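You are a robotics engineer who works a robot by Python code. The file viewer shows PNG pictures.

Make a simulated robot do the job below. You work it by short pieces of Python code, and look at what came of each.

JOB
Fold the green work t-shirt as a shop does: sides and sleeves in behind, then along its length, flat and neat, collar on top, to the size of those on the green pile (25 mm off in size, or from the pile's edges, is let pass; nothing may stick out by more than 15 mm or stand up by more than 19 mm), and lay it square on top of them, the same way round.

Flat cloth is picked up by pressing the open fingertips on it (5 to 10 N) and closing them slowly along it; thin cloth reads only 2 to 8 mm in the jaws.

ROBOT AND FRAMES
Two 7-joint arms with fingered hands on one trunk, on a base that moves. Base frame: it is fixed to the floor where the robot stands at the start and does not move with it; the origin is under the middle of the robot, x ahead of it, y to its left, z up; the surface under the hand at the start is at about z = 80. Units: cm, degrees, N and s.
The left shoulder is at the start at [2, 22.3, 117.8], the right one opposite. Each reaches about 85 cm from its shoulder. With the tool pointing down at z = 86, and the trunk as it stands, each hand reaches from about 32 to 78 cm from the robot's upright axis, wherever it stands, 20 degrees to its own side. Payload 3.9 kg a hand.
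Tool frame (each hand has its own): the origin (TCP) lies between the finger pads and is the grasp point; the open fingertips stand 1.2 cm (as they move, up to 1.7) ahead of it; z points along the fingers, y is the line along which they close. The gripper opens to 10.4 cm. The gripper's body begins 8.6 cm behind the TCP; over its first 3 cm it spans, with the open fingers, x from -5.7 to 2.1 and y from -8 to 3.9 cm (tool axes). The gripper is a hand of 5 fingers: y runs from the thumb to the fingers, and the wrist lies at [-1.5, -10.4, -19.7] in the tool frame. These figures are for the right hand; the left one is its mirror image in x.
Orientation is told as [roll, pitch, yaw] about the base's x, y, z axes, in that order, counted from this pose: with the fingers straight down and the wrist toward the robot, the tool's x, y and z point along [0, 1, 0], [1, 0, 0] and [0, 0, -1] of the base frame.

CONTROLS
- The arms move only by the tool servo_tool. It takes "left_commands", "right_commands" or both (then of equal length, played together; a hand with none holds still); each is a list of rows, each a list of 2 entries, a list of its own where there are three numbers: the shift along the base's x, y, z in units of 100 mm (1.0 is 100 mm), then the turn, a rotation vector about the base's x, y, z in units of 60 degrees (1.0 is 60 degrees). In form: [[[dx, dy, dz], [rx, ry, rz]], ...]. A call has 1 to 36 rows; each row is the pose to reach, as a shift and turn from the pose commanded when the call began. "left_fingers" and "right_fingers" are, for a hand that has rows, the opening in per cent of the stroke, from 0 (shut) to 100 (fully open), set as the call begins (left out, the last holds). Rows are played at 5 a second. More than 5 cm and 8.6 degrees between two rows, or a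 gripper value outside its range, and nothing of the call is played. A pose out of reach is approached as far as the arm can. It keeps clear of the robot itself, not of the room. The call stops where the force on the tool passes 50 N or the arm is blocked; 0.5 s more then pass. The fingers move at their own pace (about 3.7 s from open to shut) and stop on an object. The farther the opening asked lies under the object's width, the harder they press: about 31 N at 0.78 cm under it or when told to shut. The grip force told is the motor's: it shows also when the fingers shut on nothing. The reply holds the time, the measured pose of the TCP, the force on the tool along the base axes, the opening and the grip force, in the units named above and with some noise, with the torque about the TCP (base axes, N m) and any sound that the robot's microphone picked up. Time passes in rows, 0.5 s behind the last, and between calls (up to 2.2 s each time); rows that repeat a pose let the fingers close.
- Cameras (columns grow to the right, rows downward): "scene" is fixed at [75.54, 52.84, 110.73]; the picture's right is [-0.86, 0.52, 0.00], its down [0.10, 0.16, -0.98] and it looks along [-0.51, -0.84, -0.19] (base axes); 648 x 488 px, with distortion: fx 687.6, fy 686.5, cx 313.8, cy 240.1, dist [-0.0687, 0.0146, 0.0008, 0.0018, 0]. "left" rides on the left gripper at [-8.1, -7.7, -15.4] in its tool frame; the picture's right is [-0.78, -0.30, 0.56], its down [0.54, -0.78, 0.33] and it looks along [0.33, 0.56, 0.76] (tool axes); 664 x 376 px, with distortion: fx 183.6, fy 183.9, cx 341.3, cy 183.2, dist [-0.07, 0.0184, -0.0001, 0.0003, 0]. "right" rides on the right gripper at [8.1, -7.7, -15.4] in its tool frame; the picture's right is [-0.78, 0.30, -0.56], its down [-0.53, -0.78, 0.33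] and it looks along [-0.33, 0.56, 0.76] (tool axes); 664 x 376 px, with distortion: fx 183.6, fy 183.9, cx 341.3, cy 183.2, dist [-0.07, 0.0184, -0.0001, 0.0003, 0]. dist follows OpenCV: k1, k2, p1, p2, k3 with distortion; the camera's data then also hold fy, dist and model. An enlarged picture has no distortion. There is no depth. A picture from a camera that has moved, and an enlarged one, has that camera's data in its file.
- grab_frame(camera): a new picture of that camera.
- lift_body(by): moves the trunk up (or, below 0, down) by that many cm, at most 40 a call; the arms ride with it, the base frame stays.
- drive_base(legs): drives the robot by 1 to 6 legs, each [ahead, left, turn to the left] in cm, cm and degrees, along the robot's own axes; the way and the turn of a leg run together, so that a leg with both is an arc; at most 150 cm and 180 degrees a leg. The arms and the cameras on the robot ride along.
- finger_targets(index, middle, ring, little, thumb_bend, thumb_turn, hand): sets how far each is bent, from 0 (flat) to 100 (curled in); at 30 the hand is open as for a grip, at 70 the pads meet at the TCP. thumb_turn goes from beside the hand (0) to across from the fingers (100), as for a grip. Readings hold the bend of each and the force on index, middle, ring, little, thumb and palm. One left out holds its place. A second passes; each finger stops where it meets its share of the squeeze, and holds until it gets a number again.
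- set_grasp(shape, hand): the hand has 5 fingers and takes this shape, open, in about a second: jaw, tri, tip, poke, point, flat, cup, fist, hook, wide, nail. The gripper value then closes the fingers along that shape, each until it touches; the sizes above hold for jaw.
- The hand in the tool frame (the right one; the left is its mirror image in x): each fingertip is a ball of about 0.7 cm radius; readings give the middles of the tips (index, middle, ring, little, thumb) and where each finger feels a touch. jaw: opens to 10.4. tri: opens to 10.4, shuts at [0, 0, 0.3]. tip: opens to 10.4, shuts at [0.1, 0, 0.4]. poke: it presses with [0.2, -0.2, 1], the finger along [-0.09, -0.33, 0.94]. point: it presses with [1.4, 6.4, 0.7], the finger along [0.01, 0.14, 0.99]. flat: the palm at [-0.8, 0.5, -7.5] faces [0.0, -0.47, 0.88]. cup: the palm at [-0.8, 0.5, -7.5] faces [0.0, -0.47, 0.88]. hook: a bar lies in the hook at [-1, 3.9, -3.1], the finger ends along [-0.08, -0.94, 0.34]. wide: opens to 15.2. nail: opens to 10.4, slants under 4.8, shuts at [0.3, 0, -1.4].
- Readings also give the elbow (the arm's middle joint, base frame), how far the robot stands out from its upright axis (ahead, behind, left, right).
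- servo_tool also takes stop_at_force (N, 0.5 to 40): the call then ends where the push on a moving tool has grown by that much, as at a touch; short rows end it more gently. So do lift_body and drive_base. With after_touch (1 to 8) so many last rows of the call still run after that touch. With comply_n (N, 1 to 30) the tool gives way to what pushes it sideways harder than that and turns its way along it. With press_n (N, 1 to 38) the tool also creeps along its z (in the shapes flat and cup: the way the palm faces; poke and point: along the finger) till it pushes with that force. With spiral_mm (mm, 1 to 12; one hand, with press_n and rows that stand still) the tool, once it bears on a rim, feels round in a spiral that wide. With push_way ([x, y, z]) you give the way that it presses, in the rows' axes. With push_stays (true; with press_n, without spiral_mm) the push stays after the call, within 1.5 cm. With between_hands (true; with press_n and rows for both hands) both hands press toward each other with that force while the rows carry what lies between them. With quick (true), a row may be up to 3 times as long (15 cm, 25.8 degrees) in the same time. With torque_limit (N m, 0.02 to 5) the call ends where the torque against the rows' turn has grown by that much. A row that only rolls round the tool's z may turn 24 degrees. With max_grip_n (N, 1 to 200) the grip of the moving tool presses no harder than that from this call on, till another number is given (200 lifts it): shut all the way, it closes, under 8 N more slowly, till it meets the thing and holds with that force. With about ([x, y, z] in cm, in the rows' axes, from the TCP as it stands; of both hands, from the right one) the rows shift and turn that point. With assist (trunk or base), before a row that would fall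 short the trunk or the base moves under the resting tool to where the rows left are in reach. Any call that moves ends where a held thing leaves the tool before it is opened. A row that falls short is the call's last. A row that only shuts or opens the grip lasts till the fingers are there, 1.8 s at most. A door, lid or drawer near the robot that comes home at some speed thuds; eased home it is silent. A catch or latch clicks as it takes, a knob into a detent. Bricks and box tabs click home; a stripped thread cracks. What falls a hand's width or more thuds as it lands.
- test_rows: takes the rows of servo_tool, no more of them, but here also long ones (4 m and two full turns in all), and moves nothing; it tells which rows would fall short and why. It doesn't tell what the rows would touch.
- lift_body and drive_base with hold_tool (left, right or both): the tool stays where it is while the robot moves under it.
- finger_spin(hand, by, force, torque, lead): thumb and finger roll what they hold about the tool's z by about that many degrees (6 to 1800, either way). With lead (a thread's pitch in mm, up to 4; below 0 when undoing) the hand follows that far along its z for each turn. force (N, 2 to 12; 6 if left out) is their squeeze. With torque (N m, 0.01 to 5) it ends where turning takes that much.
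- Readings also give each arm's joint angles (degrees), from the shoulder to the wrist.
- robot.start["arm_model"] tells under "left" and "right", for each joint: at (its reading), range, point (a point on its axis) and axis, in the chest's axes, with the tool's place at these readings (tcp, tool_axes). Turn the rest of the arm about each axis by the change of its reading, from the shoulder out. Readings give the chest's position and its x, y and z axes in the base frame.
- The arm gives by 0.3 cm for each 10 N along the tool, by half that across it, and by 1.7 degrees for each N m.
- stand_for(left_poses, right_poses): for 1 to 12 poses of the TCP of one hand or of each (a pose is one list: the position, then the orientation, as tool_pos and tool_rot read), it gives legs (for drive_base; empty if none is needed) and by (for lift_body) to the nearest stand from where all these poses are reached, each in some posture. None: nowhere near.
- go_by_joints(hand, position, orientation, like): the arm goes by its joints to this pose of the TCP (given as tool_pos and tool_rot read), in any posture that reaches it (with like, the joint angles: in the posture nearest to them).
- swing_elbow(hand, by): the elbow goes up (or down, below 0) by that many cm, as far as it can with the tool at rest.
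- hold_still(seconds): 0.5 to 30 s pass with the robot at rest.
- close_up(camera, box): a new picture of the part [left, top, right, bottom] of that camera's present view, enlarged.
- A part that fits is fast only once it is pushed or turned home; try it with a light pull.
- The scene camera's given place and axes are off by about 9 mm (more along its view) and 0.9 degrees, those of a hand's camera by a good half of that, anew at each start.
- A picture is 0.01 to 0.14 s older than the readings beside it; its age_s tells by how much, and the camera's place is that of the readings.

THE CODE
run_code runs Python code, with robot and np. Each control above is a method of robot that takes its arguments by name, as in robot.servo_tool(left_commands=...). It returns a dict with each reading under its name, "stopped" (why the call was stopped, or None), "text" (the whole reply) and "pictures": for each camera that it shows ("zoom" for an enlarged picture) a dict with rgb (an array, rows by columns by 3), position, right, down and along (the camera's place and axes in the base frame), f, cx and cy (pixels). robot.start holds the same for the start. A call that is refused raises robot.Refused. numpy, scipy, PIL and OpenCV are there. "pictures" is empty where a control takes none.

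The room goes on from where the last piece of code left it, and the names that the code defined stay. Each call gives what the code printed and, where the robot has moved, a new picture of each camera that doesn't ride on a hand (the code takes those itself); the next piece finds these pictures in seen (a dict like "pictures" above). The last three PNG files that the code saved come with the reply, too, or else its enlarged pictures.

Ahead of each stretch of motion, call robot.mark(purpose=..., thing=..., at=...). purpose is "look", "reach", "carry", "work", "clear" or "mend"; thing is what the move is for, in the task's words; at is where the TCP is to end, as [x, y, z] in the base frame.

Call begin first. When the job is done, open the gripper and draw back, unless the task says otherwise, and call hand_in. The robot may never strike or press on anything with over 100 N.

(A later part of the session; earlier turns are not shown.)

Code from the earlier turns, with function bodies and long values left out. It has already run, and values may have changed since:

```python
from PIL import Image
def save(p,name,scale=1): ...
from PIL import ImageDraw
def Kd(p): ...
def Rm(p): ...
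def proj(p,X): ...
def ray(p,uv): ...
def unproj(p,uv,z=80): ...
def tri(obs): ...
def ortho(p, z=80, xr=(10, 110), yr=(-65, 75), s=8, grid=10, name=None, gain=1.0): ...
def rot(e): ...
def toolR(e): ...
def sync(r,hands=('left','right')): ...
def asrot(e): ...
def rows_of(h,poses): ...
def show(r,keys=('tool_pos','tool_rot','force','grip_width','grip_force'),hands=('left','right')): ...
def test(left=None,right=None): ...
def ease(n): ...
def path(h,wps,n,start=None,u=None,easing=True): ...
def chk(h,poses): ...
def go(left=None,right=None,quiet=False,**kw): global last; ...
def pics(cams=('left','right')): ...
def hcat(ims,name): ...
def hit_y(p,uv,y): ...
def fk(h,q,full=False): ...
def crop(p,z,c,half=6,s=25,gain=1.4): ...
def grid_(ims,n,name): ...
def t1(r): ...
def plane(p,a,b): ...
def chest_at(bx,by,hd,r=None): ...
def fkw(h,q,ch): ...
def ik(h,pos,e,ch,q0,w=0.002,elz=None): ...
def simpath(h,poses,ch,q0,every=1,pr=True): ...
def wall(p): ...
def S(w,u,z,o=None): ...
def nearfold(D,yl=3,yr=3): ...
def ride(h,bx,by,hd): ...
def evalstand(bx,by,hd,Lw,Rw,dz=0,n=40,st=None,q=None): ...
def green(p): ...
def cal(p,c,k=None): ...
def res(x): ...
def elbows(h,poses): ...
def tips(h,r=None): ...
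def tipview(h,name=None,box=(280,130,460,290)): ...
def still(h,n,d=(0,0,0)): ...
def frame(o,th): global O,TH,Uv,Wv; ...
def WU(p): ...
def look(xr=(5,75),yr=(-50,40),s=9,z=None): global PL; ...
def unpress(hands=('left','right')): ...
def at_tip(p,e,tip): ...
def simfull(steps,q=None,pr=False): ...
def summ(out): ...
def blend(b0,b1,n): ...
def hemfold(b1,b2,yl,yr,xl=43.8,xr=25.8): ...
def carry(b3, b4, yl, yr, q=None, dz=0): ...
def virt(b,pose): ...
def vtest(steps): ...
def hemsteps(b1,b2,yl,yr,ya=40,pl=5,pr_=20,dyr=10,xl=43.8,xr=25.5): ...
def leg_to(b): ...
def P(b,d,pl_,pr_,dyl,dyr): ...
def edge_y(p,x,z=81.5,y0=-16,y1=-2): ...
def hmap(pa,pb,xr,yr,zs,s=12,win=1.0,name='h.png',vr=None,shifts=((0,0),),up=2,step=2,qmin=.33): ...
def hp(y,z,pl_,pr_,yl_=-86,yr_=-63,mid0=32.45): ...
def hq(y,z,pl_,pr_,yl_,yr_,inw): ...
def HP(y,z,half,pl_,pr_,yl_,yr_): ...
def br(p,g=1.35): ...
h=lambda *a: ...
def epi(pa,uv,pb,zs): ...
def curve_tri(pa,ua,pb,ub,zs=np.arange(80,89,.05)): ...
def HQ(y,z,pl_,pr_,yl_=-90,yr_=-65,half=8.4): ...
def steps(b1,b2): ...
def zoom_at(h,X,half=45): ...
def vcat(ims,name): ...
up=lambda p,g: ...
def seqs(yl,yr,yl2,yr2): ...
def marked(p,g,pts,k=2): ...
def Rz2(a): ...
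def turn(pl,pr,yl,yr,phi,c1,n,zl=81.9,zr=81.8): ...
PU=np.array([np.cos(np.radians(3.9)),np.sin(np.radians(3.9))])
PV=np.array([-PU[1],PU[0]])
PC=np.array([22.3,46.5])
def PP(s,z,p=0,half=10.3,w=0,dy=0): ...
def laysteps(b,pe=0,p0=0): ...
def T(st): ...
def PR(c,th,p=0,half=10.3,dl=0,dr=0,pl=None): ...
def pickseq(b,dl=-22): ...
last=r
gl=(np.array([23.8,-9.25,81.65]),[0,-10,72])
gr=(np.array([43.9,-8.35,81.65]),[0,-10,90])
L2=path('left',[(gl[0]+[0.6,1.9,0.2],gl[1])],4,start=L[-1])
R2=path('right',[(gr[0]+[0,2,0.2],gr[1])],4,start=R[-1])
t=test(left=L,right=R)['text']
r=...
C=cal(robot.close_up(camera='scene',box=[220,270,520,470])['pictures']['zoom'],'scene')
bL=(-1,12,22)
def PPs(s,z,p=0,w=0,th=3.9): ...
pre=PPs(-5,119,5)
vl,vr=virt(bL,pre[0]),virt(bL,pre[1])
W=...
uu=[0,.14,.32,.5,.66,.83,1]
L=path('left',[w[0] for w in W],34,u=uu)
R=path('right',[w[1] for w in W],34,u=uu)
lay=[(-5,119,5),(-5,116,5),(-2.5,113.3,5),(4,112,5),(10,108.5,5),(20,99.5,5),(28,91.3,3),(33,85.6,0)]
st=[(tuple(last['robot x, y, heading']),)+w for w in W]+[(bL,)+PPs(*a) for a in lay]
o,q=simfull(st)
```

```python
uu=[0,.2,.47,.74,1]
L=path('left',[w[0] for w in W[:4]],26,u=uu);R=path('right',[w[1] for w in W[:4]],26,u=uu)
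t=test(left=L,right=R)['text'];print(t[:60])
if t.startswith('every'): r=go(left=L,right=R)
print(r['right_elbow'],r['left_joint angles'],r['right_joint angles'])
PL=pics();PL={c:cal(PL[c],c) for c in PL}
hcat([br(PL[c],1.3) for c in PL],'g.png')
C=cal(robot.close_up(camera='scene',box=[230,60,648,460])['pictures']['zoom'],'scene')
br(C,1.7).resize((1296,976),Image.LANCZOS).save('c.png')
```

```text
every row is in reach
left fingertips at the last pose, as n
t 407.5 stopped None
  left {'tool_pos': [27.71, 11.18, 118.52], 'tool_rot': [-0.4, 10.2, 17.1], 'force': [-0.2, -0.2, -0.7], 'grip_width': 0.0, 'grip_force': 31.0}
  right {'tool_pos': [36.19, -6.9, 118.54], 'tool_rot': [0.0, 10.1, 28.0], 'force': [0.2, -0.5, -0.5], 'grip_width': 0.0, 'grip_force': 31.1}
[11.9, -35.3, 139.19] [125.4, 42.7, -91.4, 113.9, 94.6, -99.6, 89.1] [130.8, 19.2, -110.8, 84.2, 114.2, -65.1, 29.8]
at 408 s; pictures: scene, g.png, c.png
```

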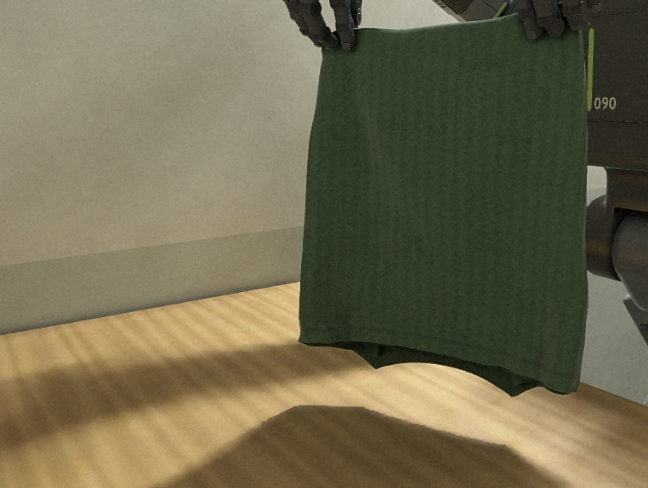

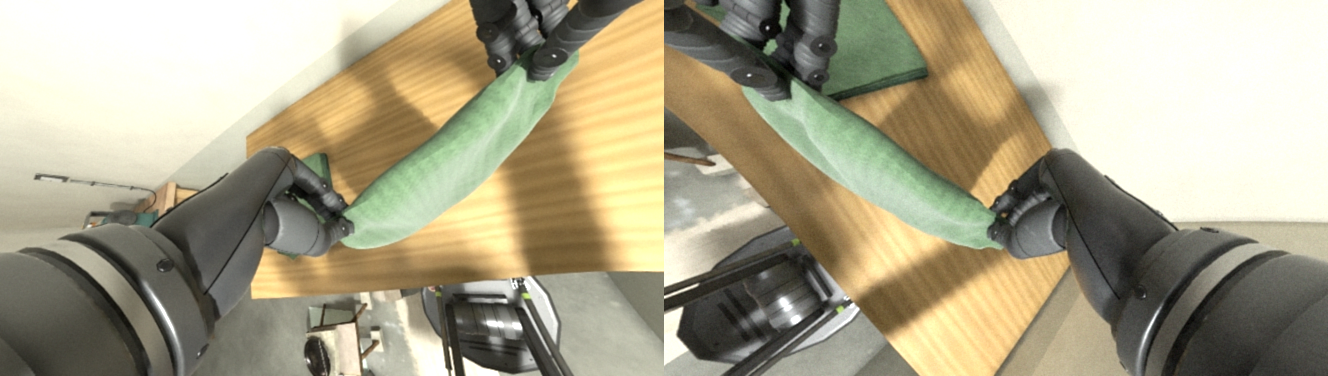

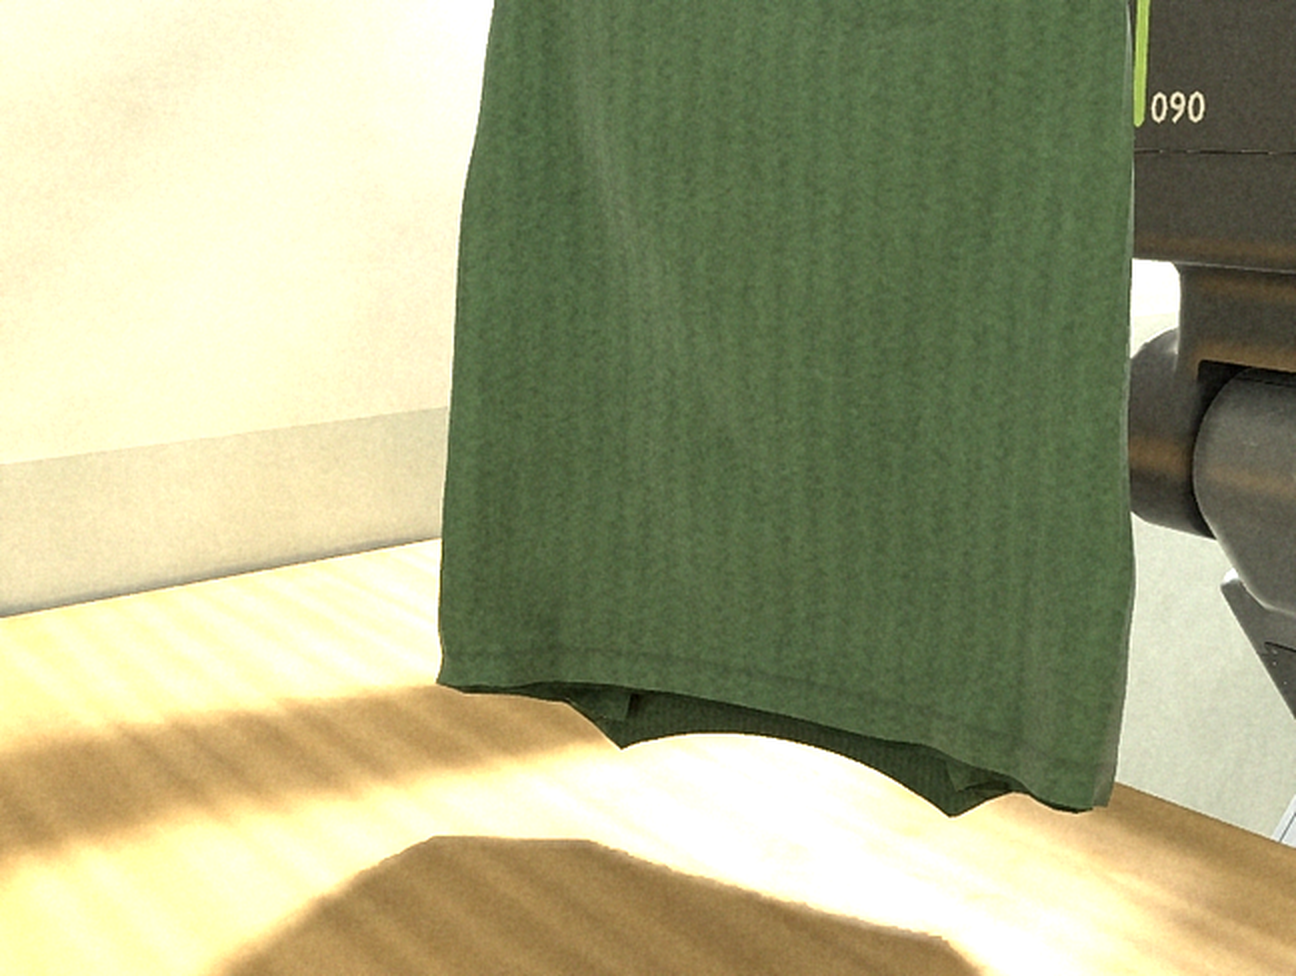

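```python
def on_plane(p,uv,P0,n):
    v=ray(p,[uv])[0];o=np.asarray(p['position']);t=((P0-o)@n)/(v@n);return o+v*t
pl_,pr_=np.array(last['left_tool_pos']),np.array(last['right_tool_pos']);mid=(pl_+pr_)/2;vv=(pl_-pr_)/np.linalg.norm(pl_-pr_);nn=np.array([vv[1],-vv[0],0])
for nm,uv,off in [('hem R',(437,683),0.5),('hem L',(1106,805),0.5),('hem mid',(800,712),0.5),('tip R',(622,748),-2),('tip L',(952,816),-2),('neck',(780,737),-2)]:
    X=on_plane(C,h(*uv),mid+off*nn,nn);print(nm,X.round(1),'w %.1f drop %.1f'%((X-mid)@vv,mid[2]-X[2]))
uu=[0,.5,1]
L=path('left',[w[0] for w in W[4:]],14,u=uu);R=path('right',[w[1] for w in W[4:]],14,u=uu)
t=test(left=L,right=R)['text'];print(t[:60],leg_to(bL))
```

```text
hem R [ 39.1 -12.   85.2] w -15.8 drop 33.3
hem L [26.2 15.5 86.3] w 14.6 drop 32.2
hem mid [31.4  4.5 87.5] w 2.4 drop 31.1
tip R [33.2 -5.2 83. ] w -7.2 drop 35.5
tip L [26.7  8.6 83.4] w 8.1 drop 35.1
neck [29.9  1.8 85.2] w 0.6 drop 33.4
every row is in reach
left fingertips at the last pose, as n [14.254389923556028, 12.566391332290074, 25.0]
at 408 s; pictures: scene
```

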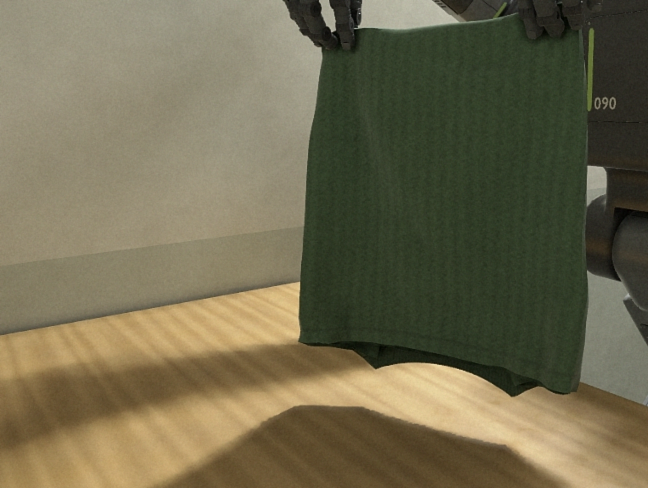

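```python
bL=(-1.2,11.2,22)
pre=PPs(-5,119.5,5);vl,vr=virt(bL,pre[0]),virt(bL,pre[1])
lay=[(-5,119.5,5),(-5,116.5,5),(-2.5,114,5),(4,112.5,5),(10,109,5),(20,100,5),(28,91.5,3),(34,85.6,0)]
print(T([(tuple(last['robot x, y, heading']),)+w for w in [W[4],(vl,vr)]]+[(bL,)+PPs(*a) for a in lay]))
L=path('left',[W[4][0],vl],14,u=uu);R=path('right',[W[4][1],vr],14,u=uu)
t=test(left=L,right=R)['text'];print(t[:60])
if t.startswith('every'):
    r=go(left=L,right=R);print(r['right_elbow'],r['left_elbow'])
    C=cal(robot.grab_frame(camera='scene')['pictures']['scene'],'scene');br(C,1.5).save('c.png')
    PL=pics();PL={c:cal(PL[c],c) for c in PL};hcat([br(PL[c],1.3) for c in PL],'g.png')
```

```text
every row is in reach
every row is in reach
left fingertips at the last pose, as n
t 412.1 stopped None
  left {'tool_pos': [22.25, 30.8, 119.47], 'tool_rot': [-0.1, 5.2, -26.9], 'force': [-0.6, -0.4, -0.9], 'grip_width': 0.0, 'grip_force': 30.8}
  right {'tool_pos': [14.9, 12.09, 119.59], 'tool_rot': [-0.2, 5.4, -17.0], 'force': [0.1, -0.3, -0.3], 'grip_width': 0.0, 'grip_force': 31.2}
[6.8, -17.1, 145.2] [-4.0, 51.5, 123.0]
at 413 s; pictures: scene, c.png, g.png
```

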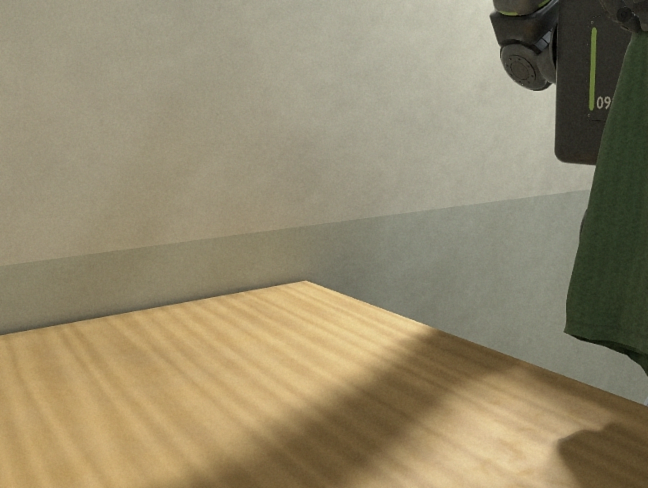

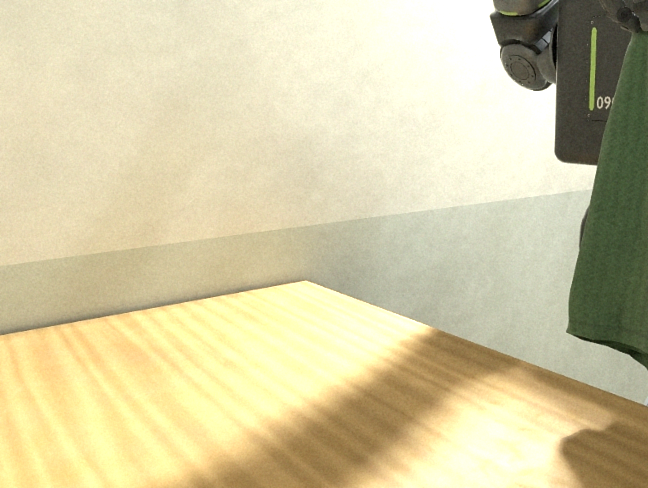

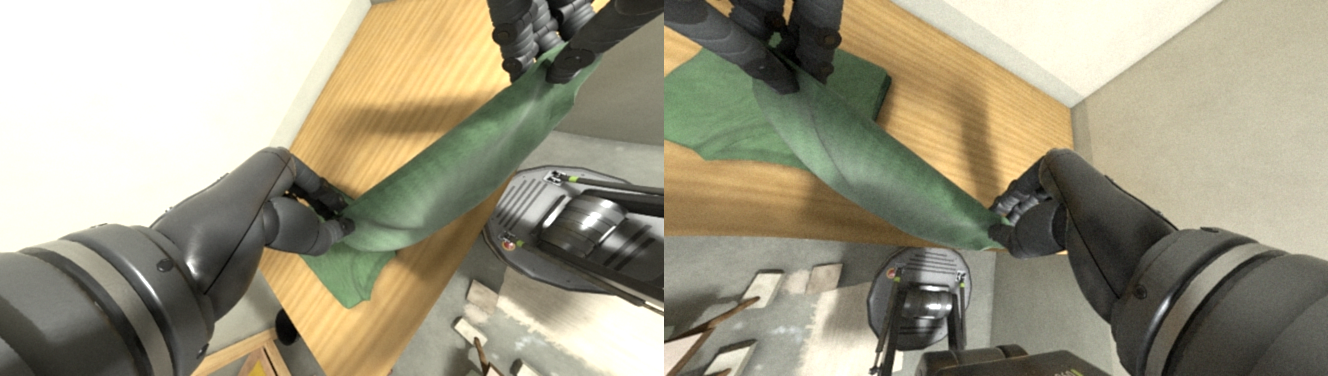

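```python
ims=[]
for c,box in (('left',[400,140,664,376]),('right',[20,230,340,376])):
    p=cal(robot.close_up(camera=c,box=box)['pictures']['zoom'],c)
    I=ortho(p,z=1,xr=(-50,40),yr=(-40,75),s=6,grid=10,gain=1.2);D=ImageDraw.Draw(I)
    for b_,col in ((last['robot x, y, heading'],'blue'),(bL,'red')):
        cx,cy=(75-b_[1])*6,(40-b_[0])*6;D.ellipse([cx-27*6,cy-27*6,cx+27*6,cy+27*6],outline=col)
    ims.append(I)
hcat(ims,'f.png')
```

```text
at 413 s; pictures: f.png
```

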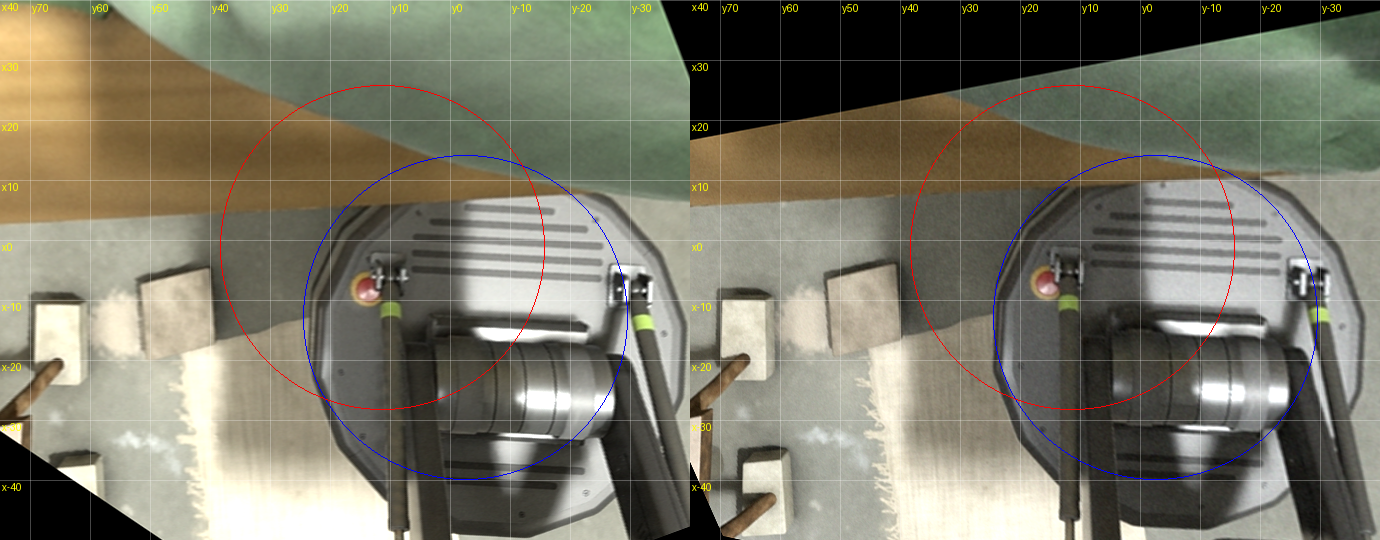

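```python
r=robot.drive_base(legs=[leg_to(bL)],stop_at_force=15);last=r;sync(r);show(r);print(r['robot x, y, heading'],r['right_elbow'],r['left_elbow']);print([l for l in r['text'].split('\n') if 'stop' in l or 'sound' in l or 'bump' in l])
PL=pics();PL={c:cal(PL[c],c) for c in PL};hcat([br(PL[c],1.3) for c in PL],'g.png')
hcat([ortho(PL[c],z=83.3,xr=(8,66),yr=(25,70),s=12,grid=5,gain=1.3) for c in PL],'o.png')
```

```text
t 417.9 stopped None
  left {'tool_pos': [16.57, 56.19, 119.5], 'tool_rot': [-0.1, 5.2, -2.0], 'force': [-0.5, -0.3, -0.7], 'grip_width': 0.0, 'grip_force': 31.7}
  right {'tool_pos': [17.81, 36.11, 119.61], 'tool_rot': [-0.1, 5.4, 7.9], 'force': [0.4, -0.4, -0.3], 'grip_width': 0.0, 'grip_force': 31.0}
[-1.19, 11.21, 22.0] [22.8, 6.3, 145.2] [-16.0, 64.0, 123.0]
['stops so far: 2']
at 419 s; pictures: scene, g.png, o.png
```

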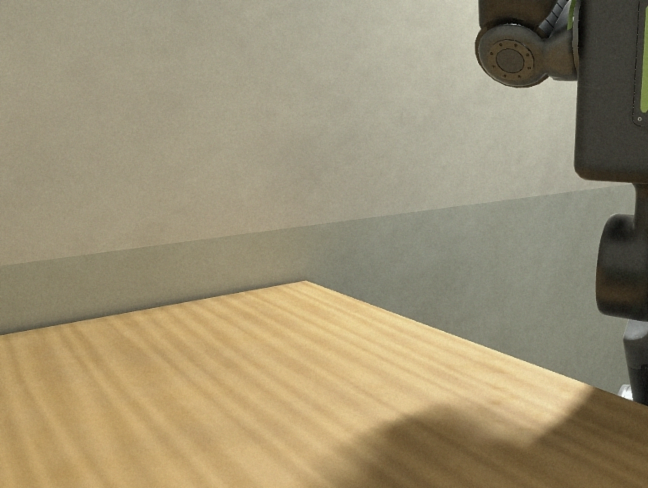

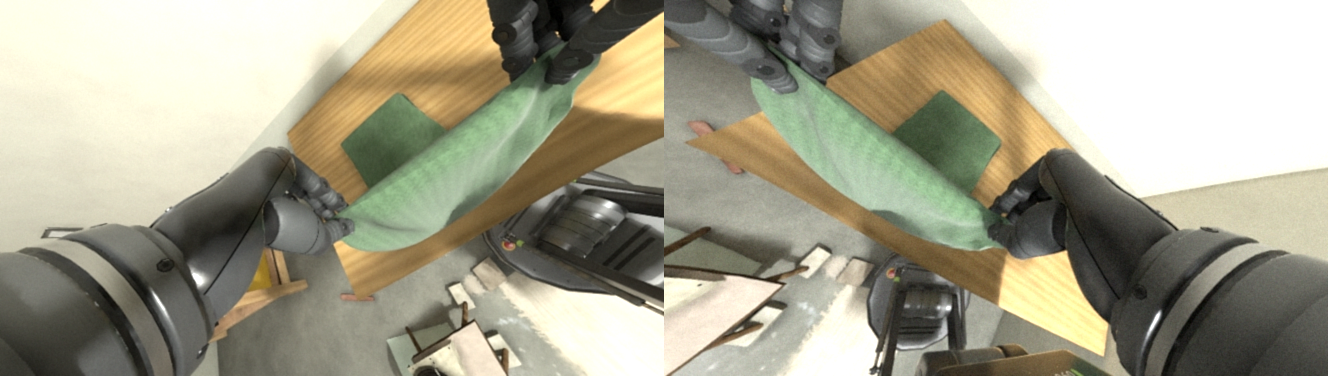

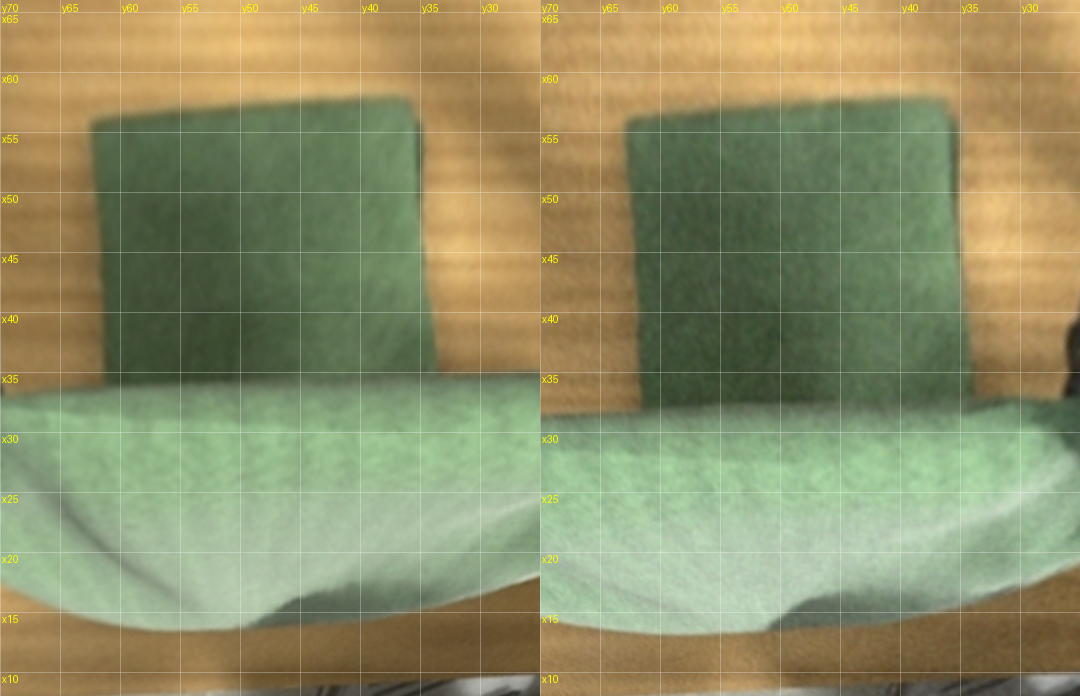

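```python
A=cal(robot.close_up(camera='left',box=[330,110,560,290])['pictures']['zoom'],'left')
B=cal(robot.close_up(camera='right',box=[130,110,360,290])['pictures']['zoom'],'right')
vcat([br(A,1.3).resize((1100,625),Image.LANCZOS),br(B,1.3).resize((1100,625),Image.LANCZOS)],'a.png')
print(A['position'],B['position'])
def mk(lay,n,u=None,**k):
    Wp=[PPs(*a,w=-0.25) for a in lay]
    return path('left',[w[0] for w in Wp],n,u=u,**k),path('right',[w[1] for w in Wp],n,u=u,**k)
for s0,p in ((-8,10),(-7,15),(-9,15)):
    L,R=mk([(s0,117,p),(s0+2,114,p),(-1,112.3,p),(5,111.5,p),(10,108.5,8),(20,99.5,5),(28,91.3,3),(33.5,85.6,0)],34)
    print(s0,p,test(left=L,right=R)['text'].split('\nleft fingertips')[0][:300])
```

```text
[  9.83100047  48.55690958 135.25808361] [ 10.64086677  43.39334272 135.82264853]
-8 10 every row is in reach
-7 15 every row is in reach
-9 15 every row is in reach
at 419 s; pictures: scene, a.png
```

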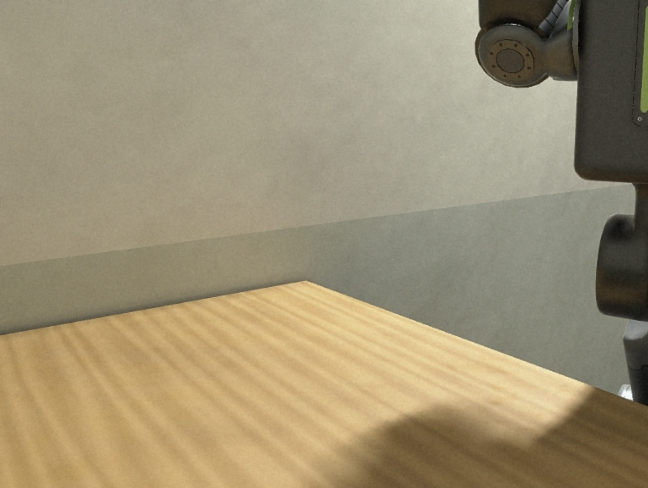

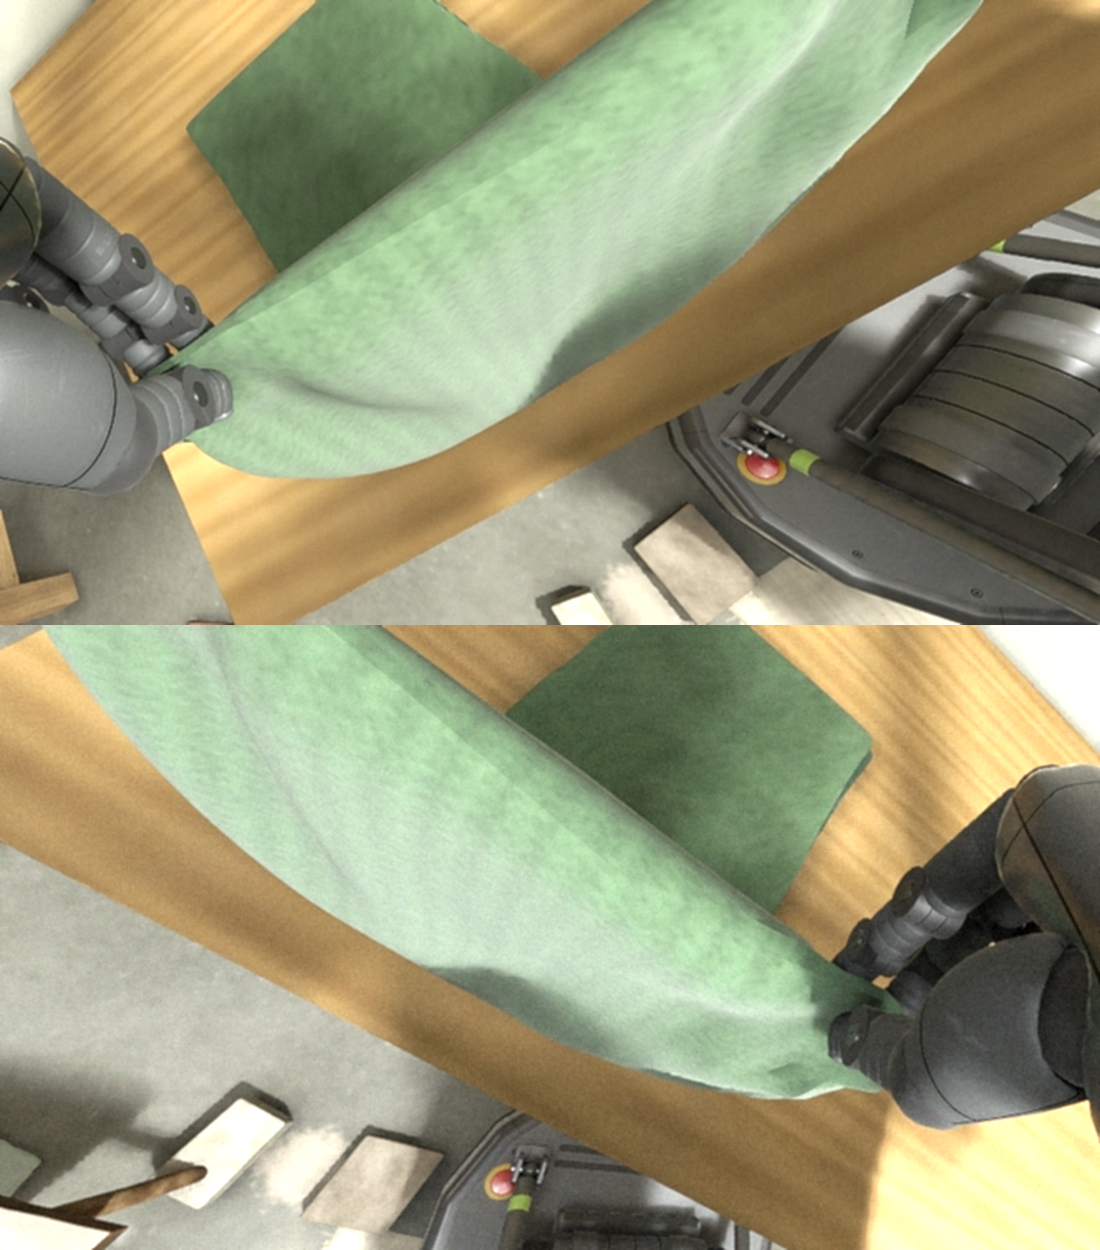

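```python
robot.mark(purpose='carry',thing='folded t-shirt onto the green pile',at=[55.8,48.5,85.6])
L,R=mk([(-8,117,12),(-6,114,12),(-1,112.3,12),(5,111.3,10),(12,106.5,8)],20)
t=test(left=L,right=R)['text'];print(t[:60]);o=elbows('left',L)
if t.startswith('every'): r=go(left=L,right=R)
PL=pics();PL={c:cal(PL[c],c) for c in PL};vcat([br(PL[c],1.3).resize((1162,658),Image.LANCZOS) for c in PL],'g.png')
hcat([ortho(PL[c],z=84,xr=(8,66),yr=(25,70),s=12,grid=5,gain=1.3) for c in PL],'o.png')
```

```text
every row is in reach
left fingertips at the last pose, as n
left err 0.00 min wall 122.3 min elbow z 121.9 end elbow [ -3.4  64.8 123.5] q [105.  62. -94.  99.  91. -69.  14.]
t 423.2 stopped None
  left {'tool_pos': [33.65, 57.1, 106.47], 'tool_rot': [0.1, 8.1, -1.9], 'force': [-0.4, -0.3, -0.6], 'grip_width': 0.0, 'grip_force': 31.1}
  right {'tool_pos': [35.06, 37.17, 106.41], 'tool_rot': [0.0, 8.0, 8.0], 'force': [0.1, -0.4, -0.2], 'grip_width': 0.0, 'grip_force': 31.4}
at 424 s; pictures: scene, g.png, o.png
```

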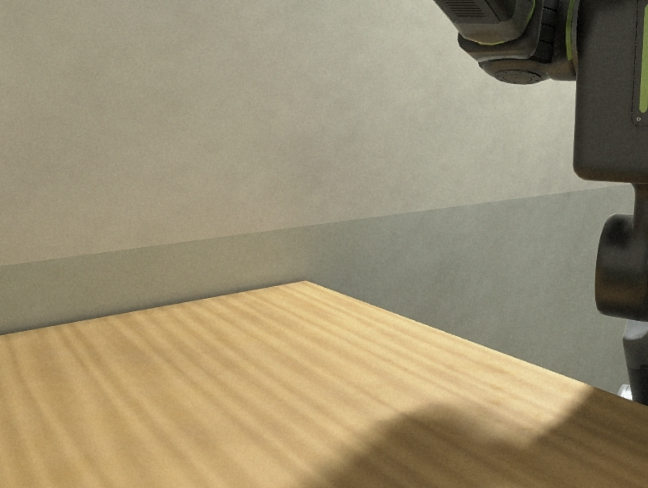

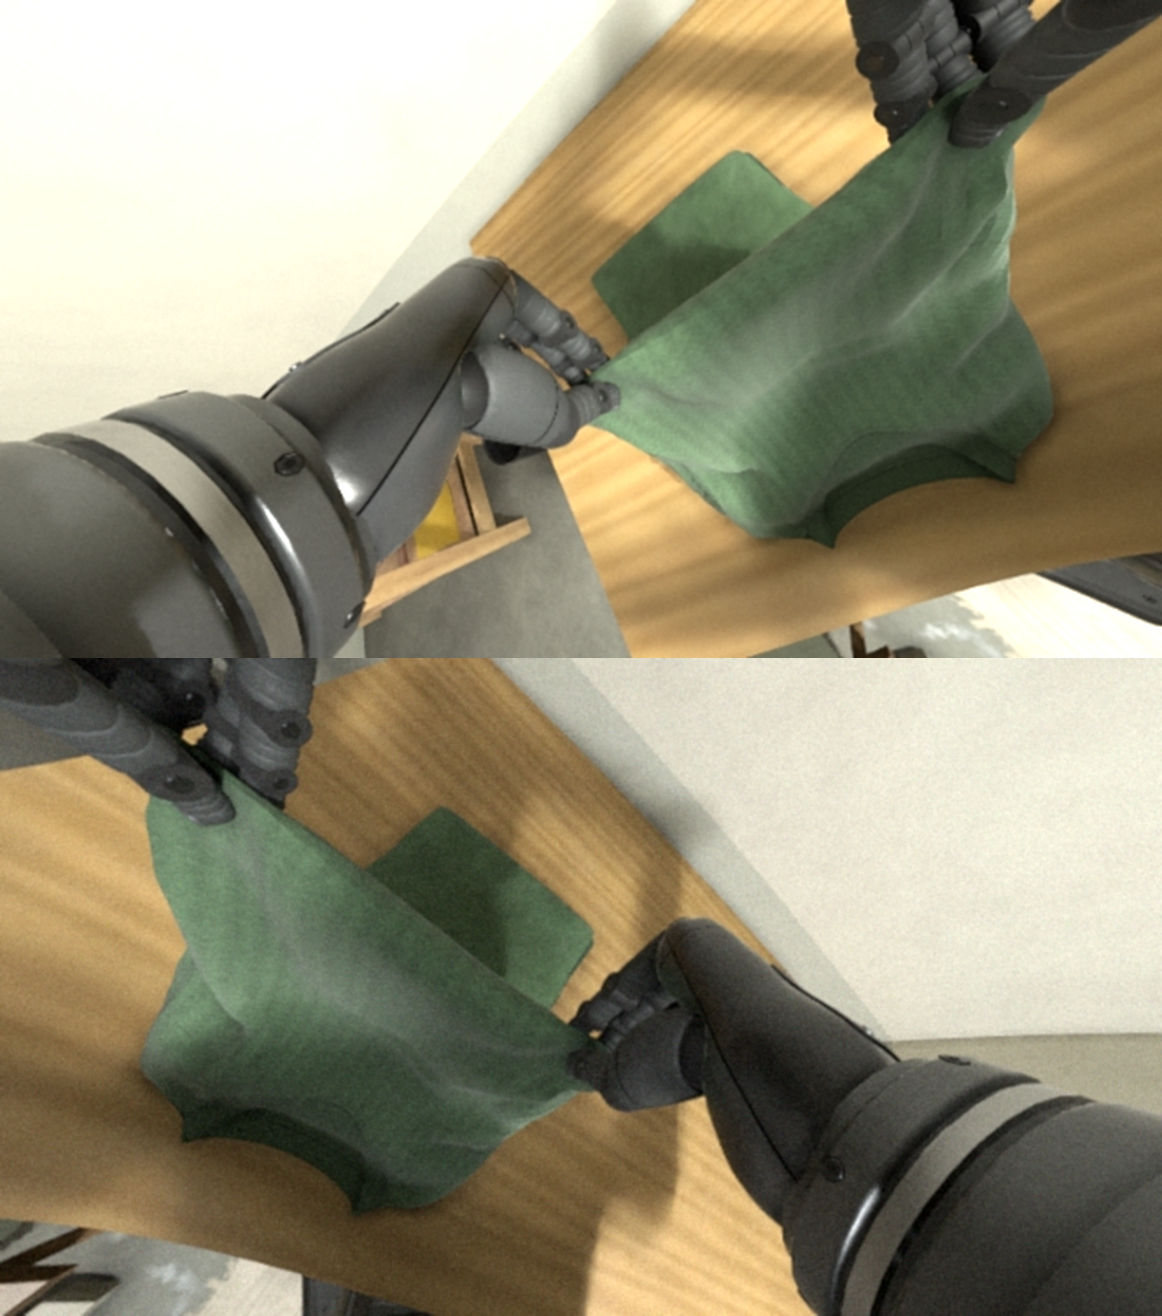

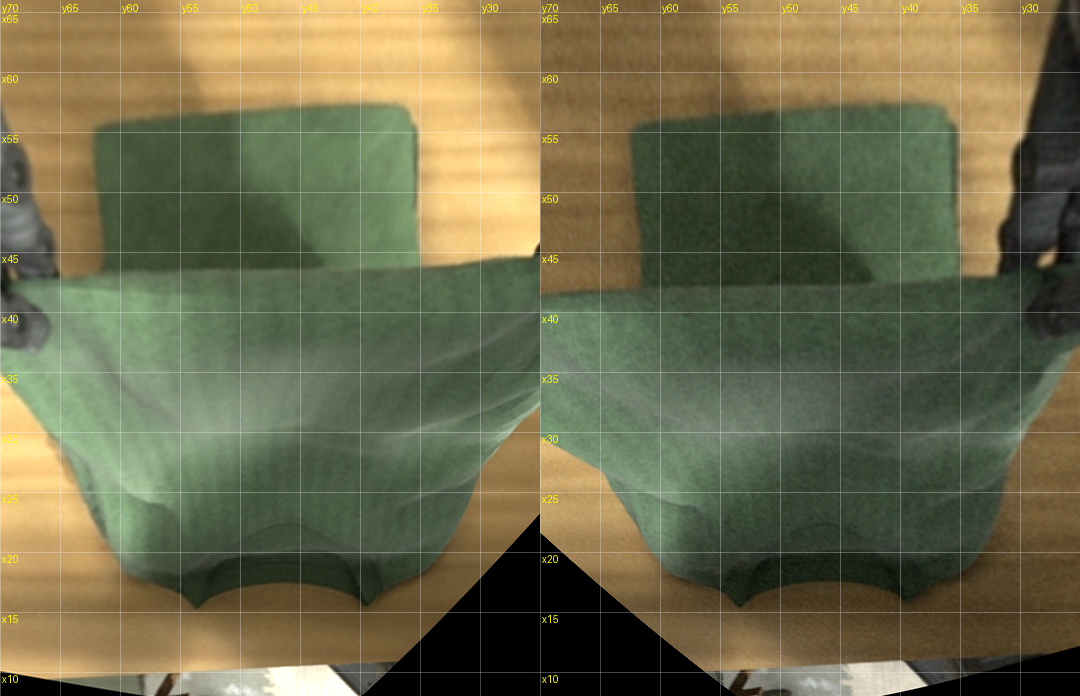

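```python
L,R=mk([(21,103,6),(28.5,95,4),(31.5,89.5,2)],14)
t=test(left=L,right=R)['text'];print(t[:60])
if t.startswith('every'): r=go(left=L,right=R)
PL=pics();PL={c:cal(PL[c],c) for c in PL};vcat([br(PL[c],1.3).resize((1162,658),Image.LANCZOS) for c in PL],'g.png')
hcat([ortho(PL[c],z=85,xr=(12,66),yr=(25,70),s=14,grid=5,gain=1.3) for c in PL],'o.png')
```

```text
every row is in reach
left fingertips at the last pose, as n
t 427.8 stopped None
  left {'tool_pos': [53.13, 58.37, 89.49], 'tool_rot': [-0.1, 2.0, -2.0], 'force': [-0.7, -0.2, -0.1], 'grip_width': 0.0, 'grip_force': 30.6}
  right {'tool_pos': [54.65, 38.54, 89.38], 'tool_rot': [-0.1, 2.2, 7.8], 'force': [-0.2, -0.5, 0.1], 'grip_width': 0.0, 'grip_force': 31.3}
at 428 s; pictures: scene, g.png, o.png
```

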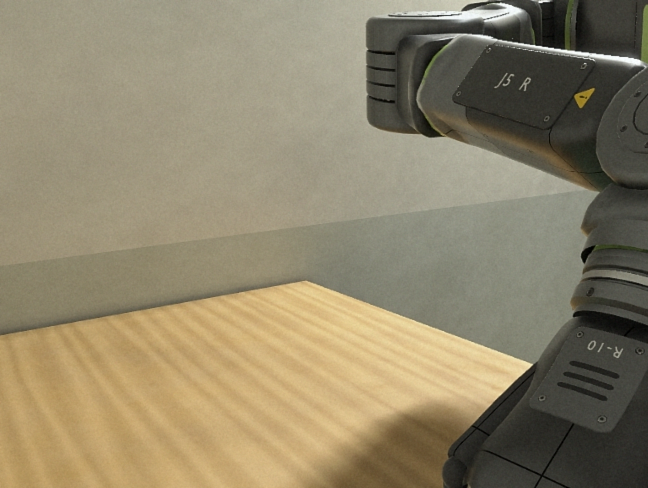

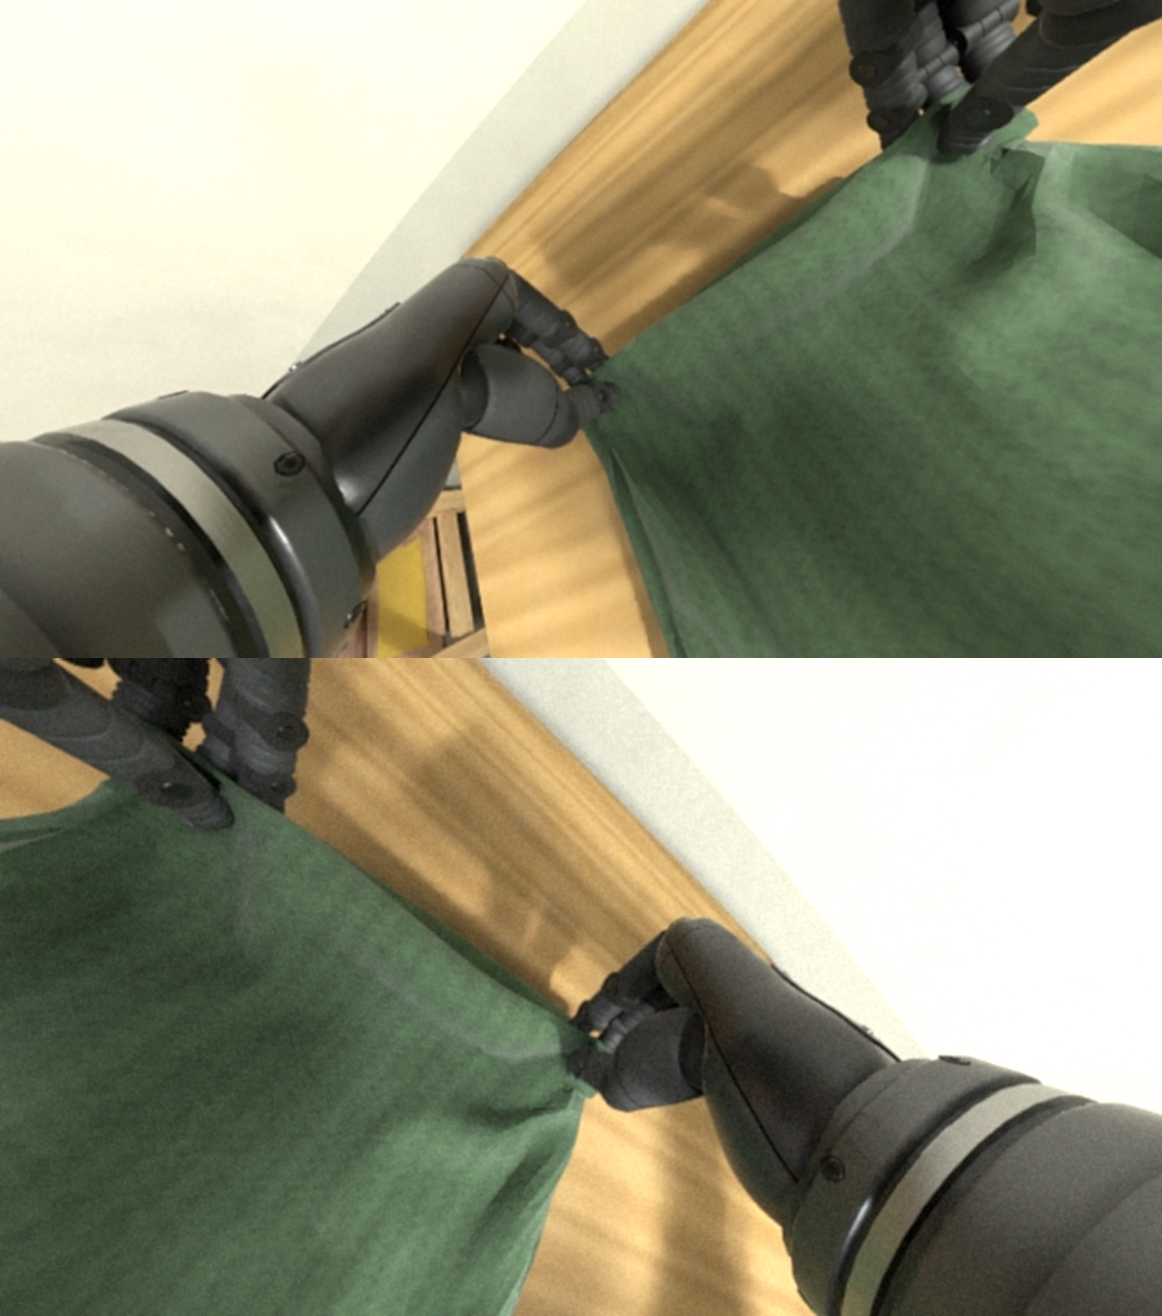

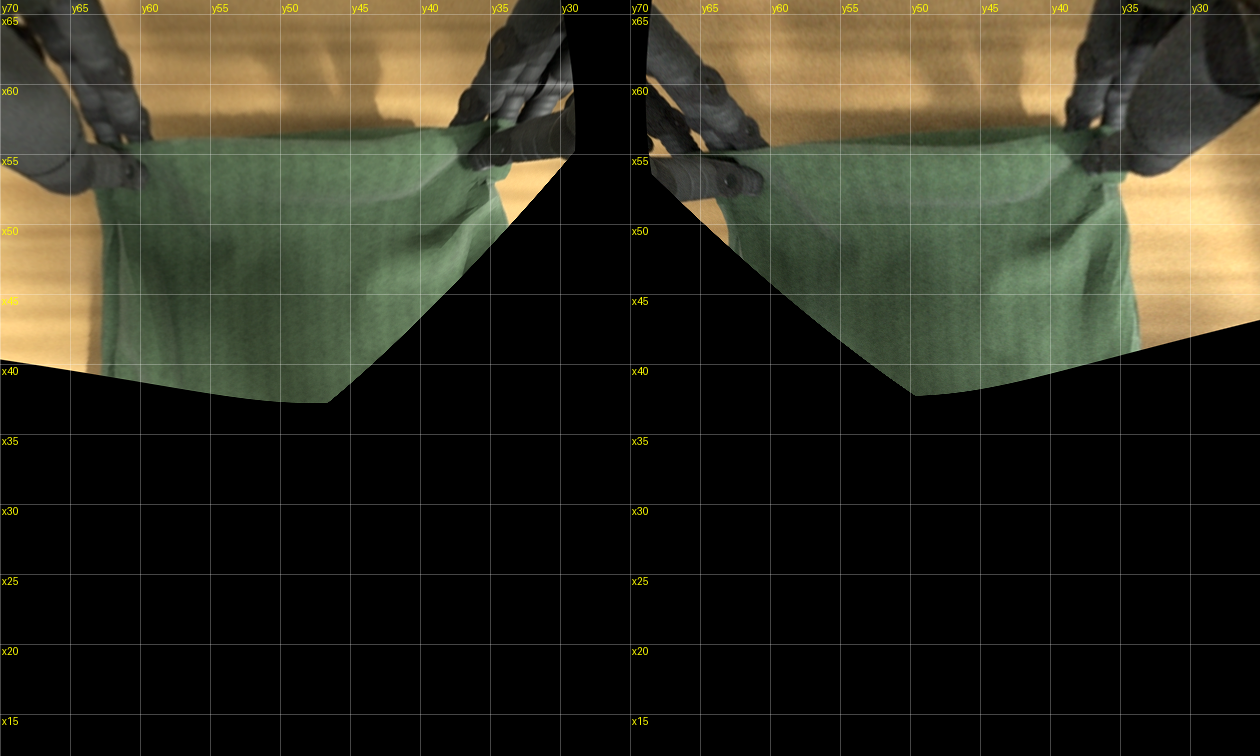

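```python
a=PPs(32.5,87.3,3,w=-0.45);b_=PPs(32.9,85.7,4,w=-0.5)
L=path('left',[a[0],b_[0]],6);R=path('right',[a[1],b_[1]],6)
t=test(left=L,right=R)['text'];print(t[:100])
if t.startswith('every'): r=go(left=L,right=R,stop_at_force=6)
PL=pics();PL={c:cal(PL[c],c) for c in PL}
hcat([ortho(PL[c],z=85,xr=(36,66),yr=(28,68),s=16,grid=2,gain=1.4) for c in PL],'o.png')
vcat([tipview('left',box=(280,130,460,290)),tipview('right',box=(220,130,400,290))],'a.png')
print(tips('left').round(1),tips('right').round(1))
```

```text
every row is in reach
left fingertips at the last pose, as now bent (base frame): [[55.0, 57.6, 85.1
t 430.4 stopped stopped in row 6 (right hand): the force on the tool changed by as much as was asked; the commanded pose now lies on the row's line, as far along as the tool got
  left {'tool_pos': [54.47, 58.22, 86.24], 'tool_rot': [0.1, 3.8, -2.1], 'force': [-0.6, -0.8, 2.4], 'grip_width': 0.0, 'grip_force': 30.9}
  right {'tool_pos': [55.96, 38.42, 86.28], 'tool_rot': [0.1, 3.8, 7.7], 'force': [-0.2, -0.2, 3.5], 'grip_width': 0.0, 'grip_force': 30.6}
[[55.2 57.5 85.7]
 [55.  58.9 85.7]
 [54.6 60.9 86.3]
 [54.9 62.6 87.5]
 [53.4 57.8 86. ]] [[56.2 39.2 85.8]
 [56.6 37.1 85.7]
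 [56.4 35.6 86.2]
 [56.7 34.3 87.5]
 [54.7 38.1 86.1]]
at 433 s; pictures: scene, o.png, a.png
```

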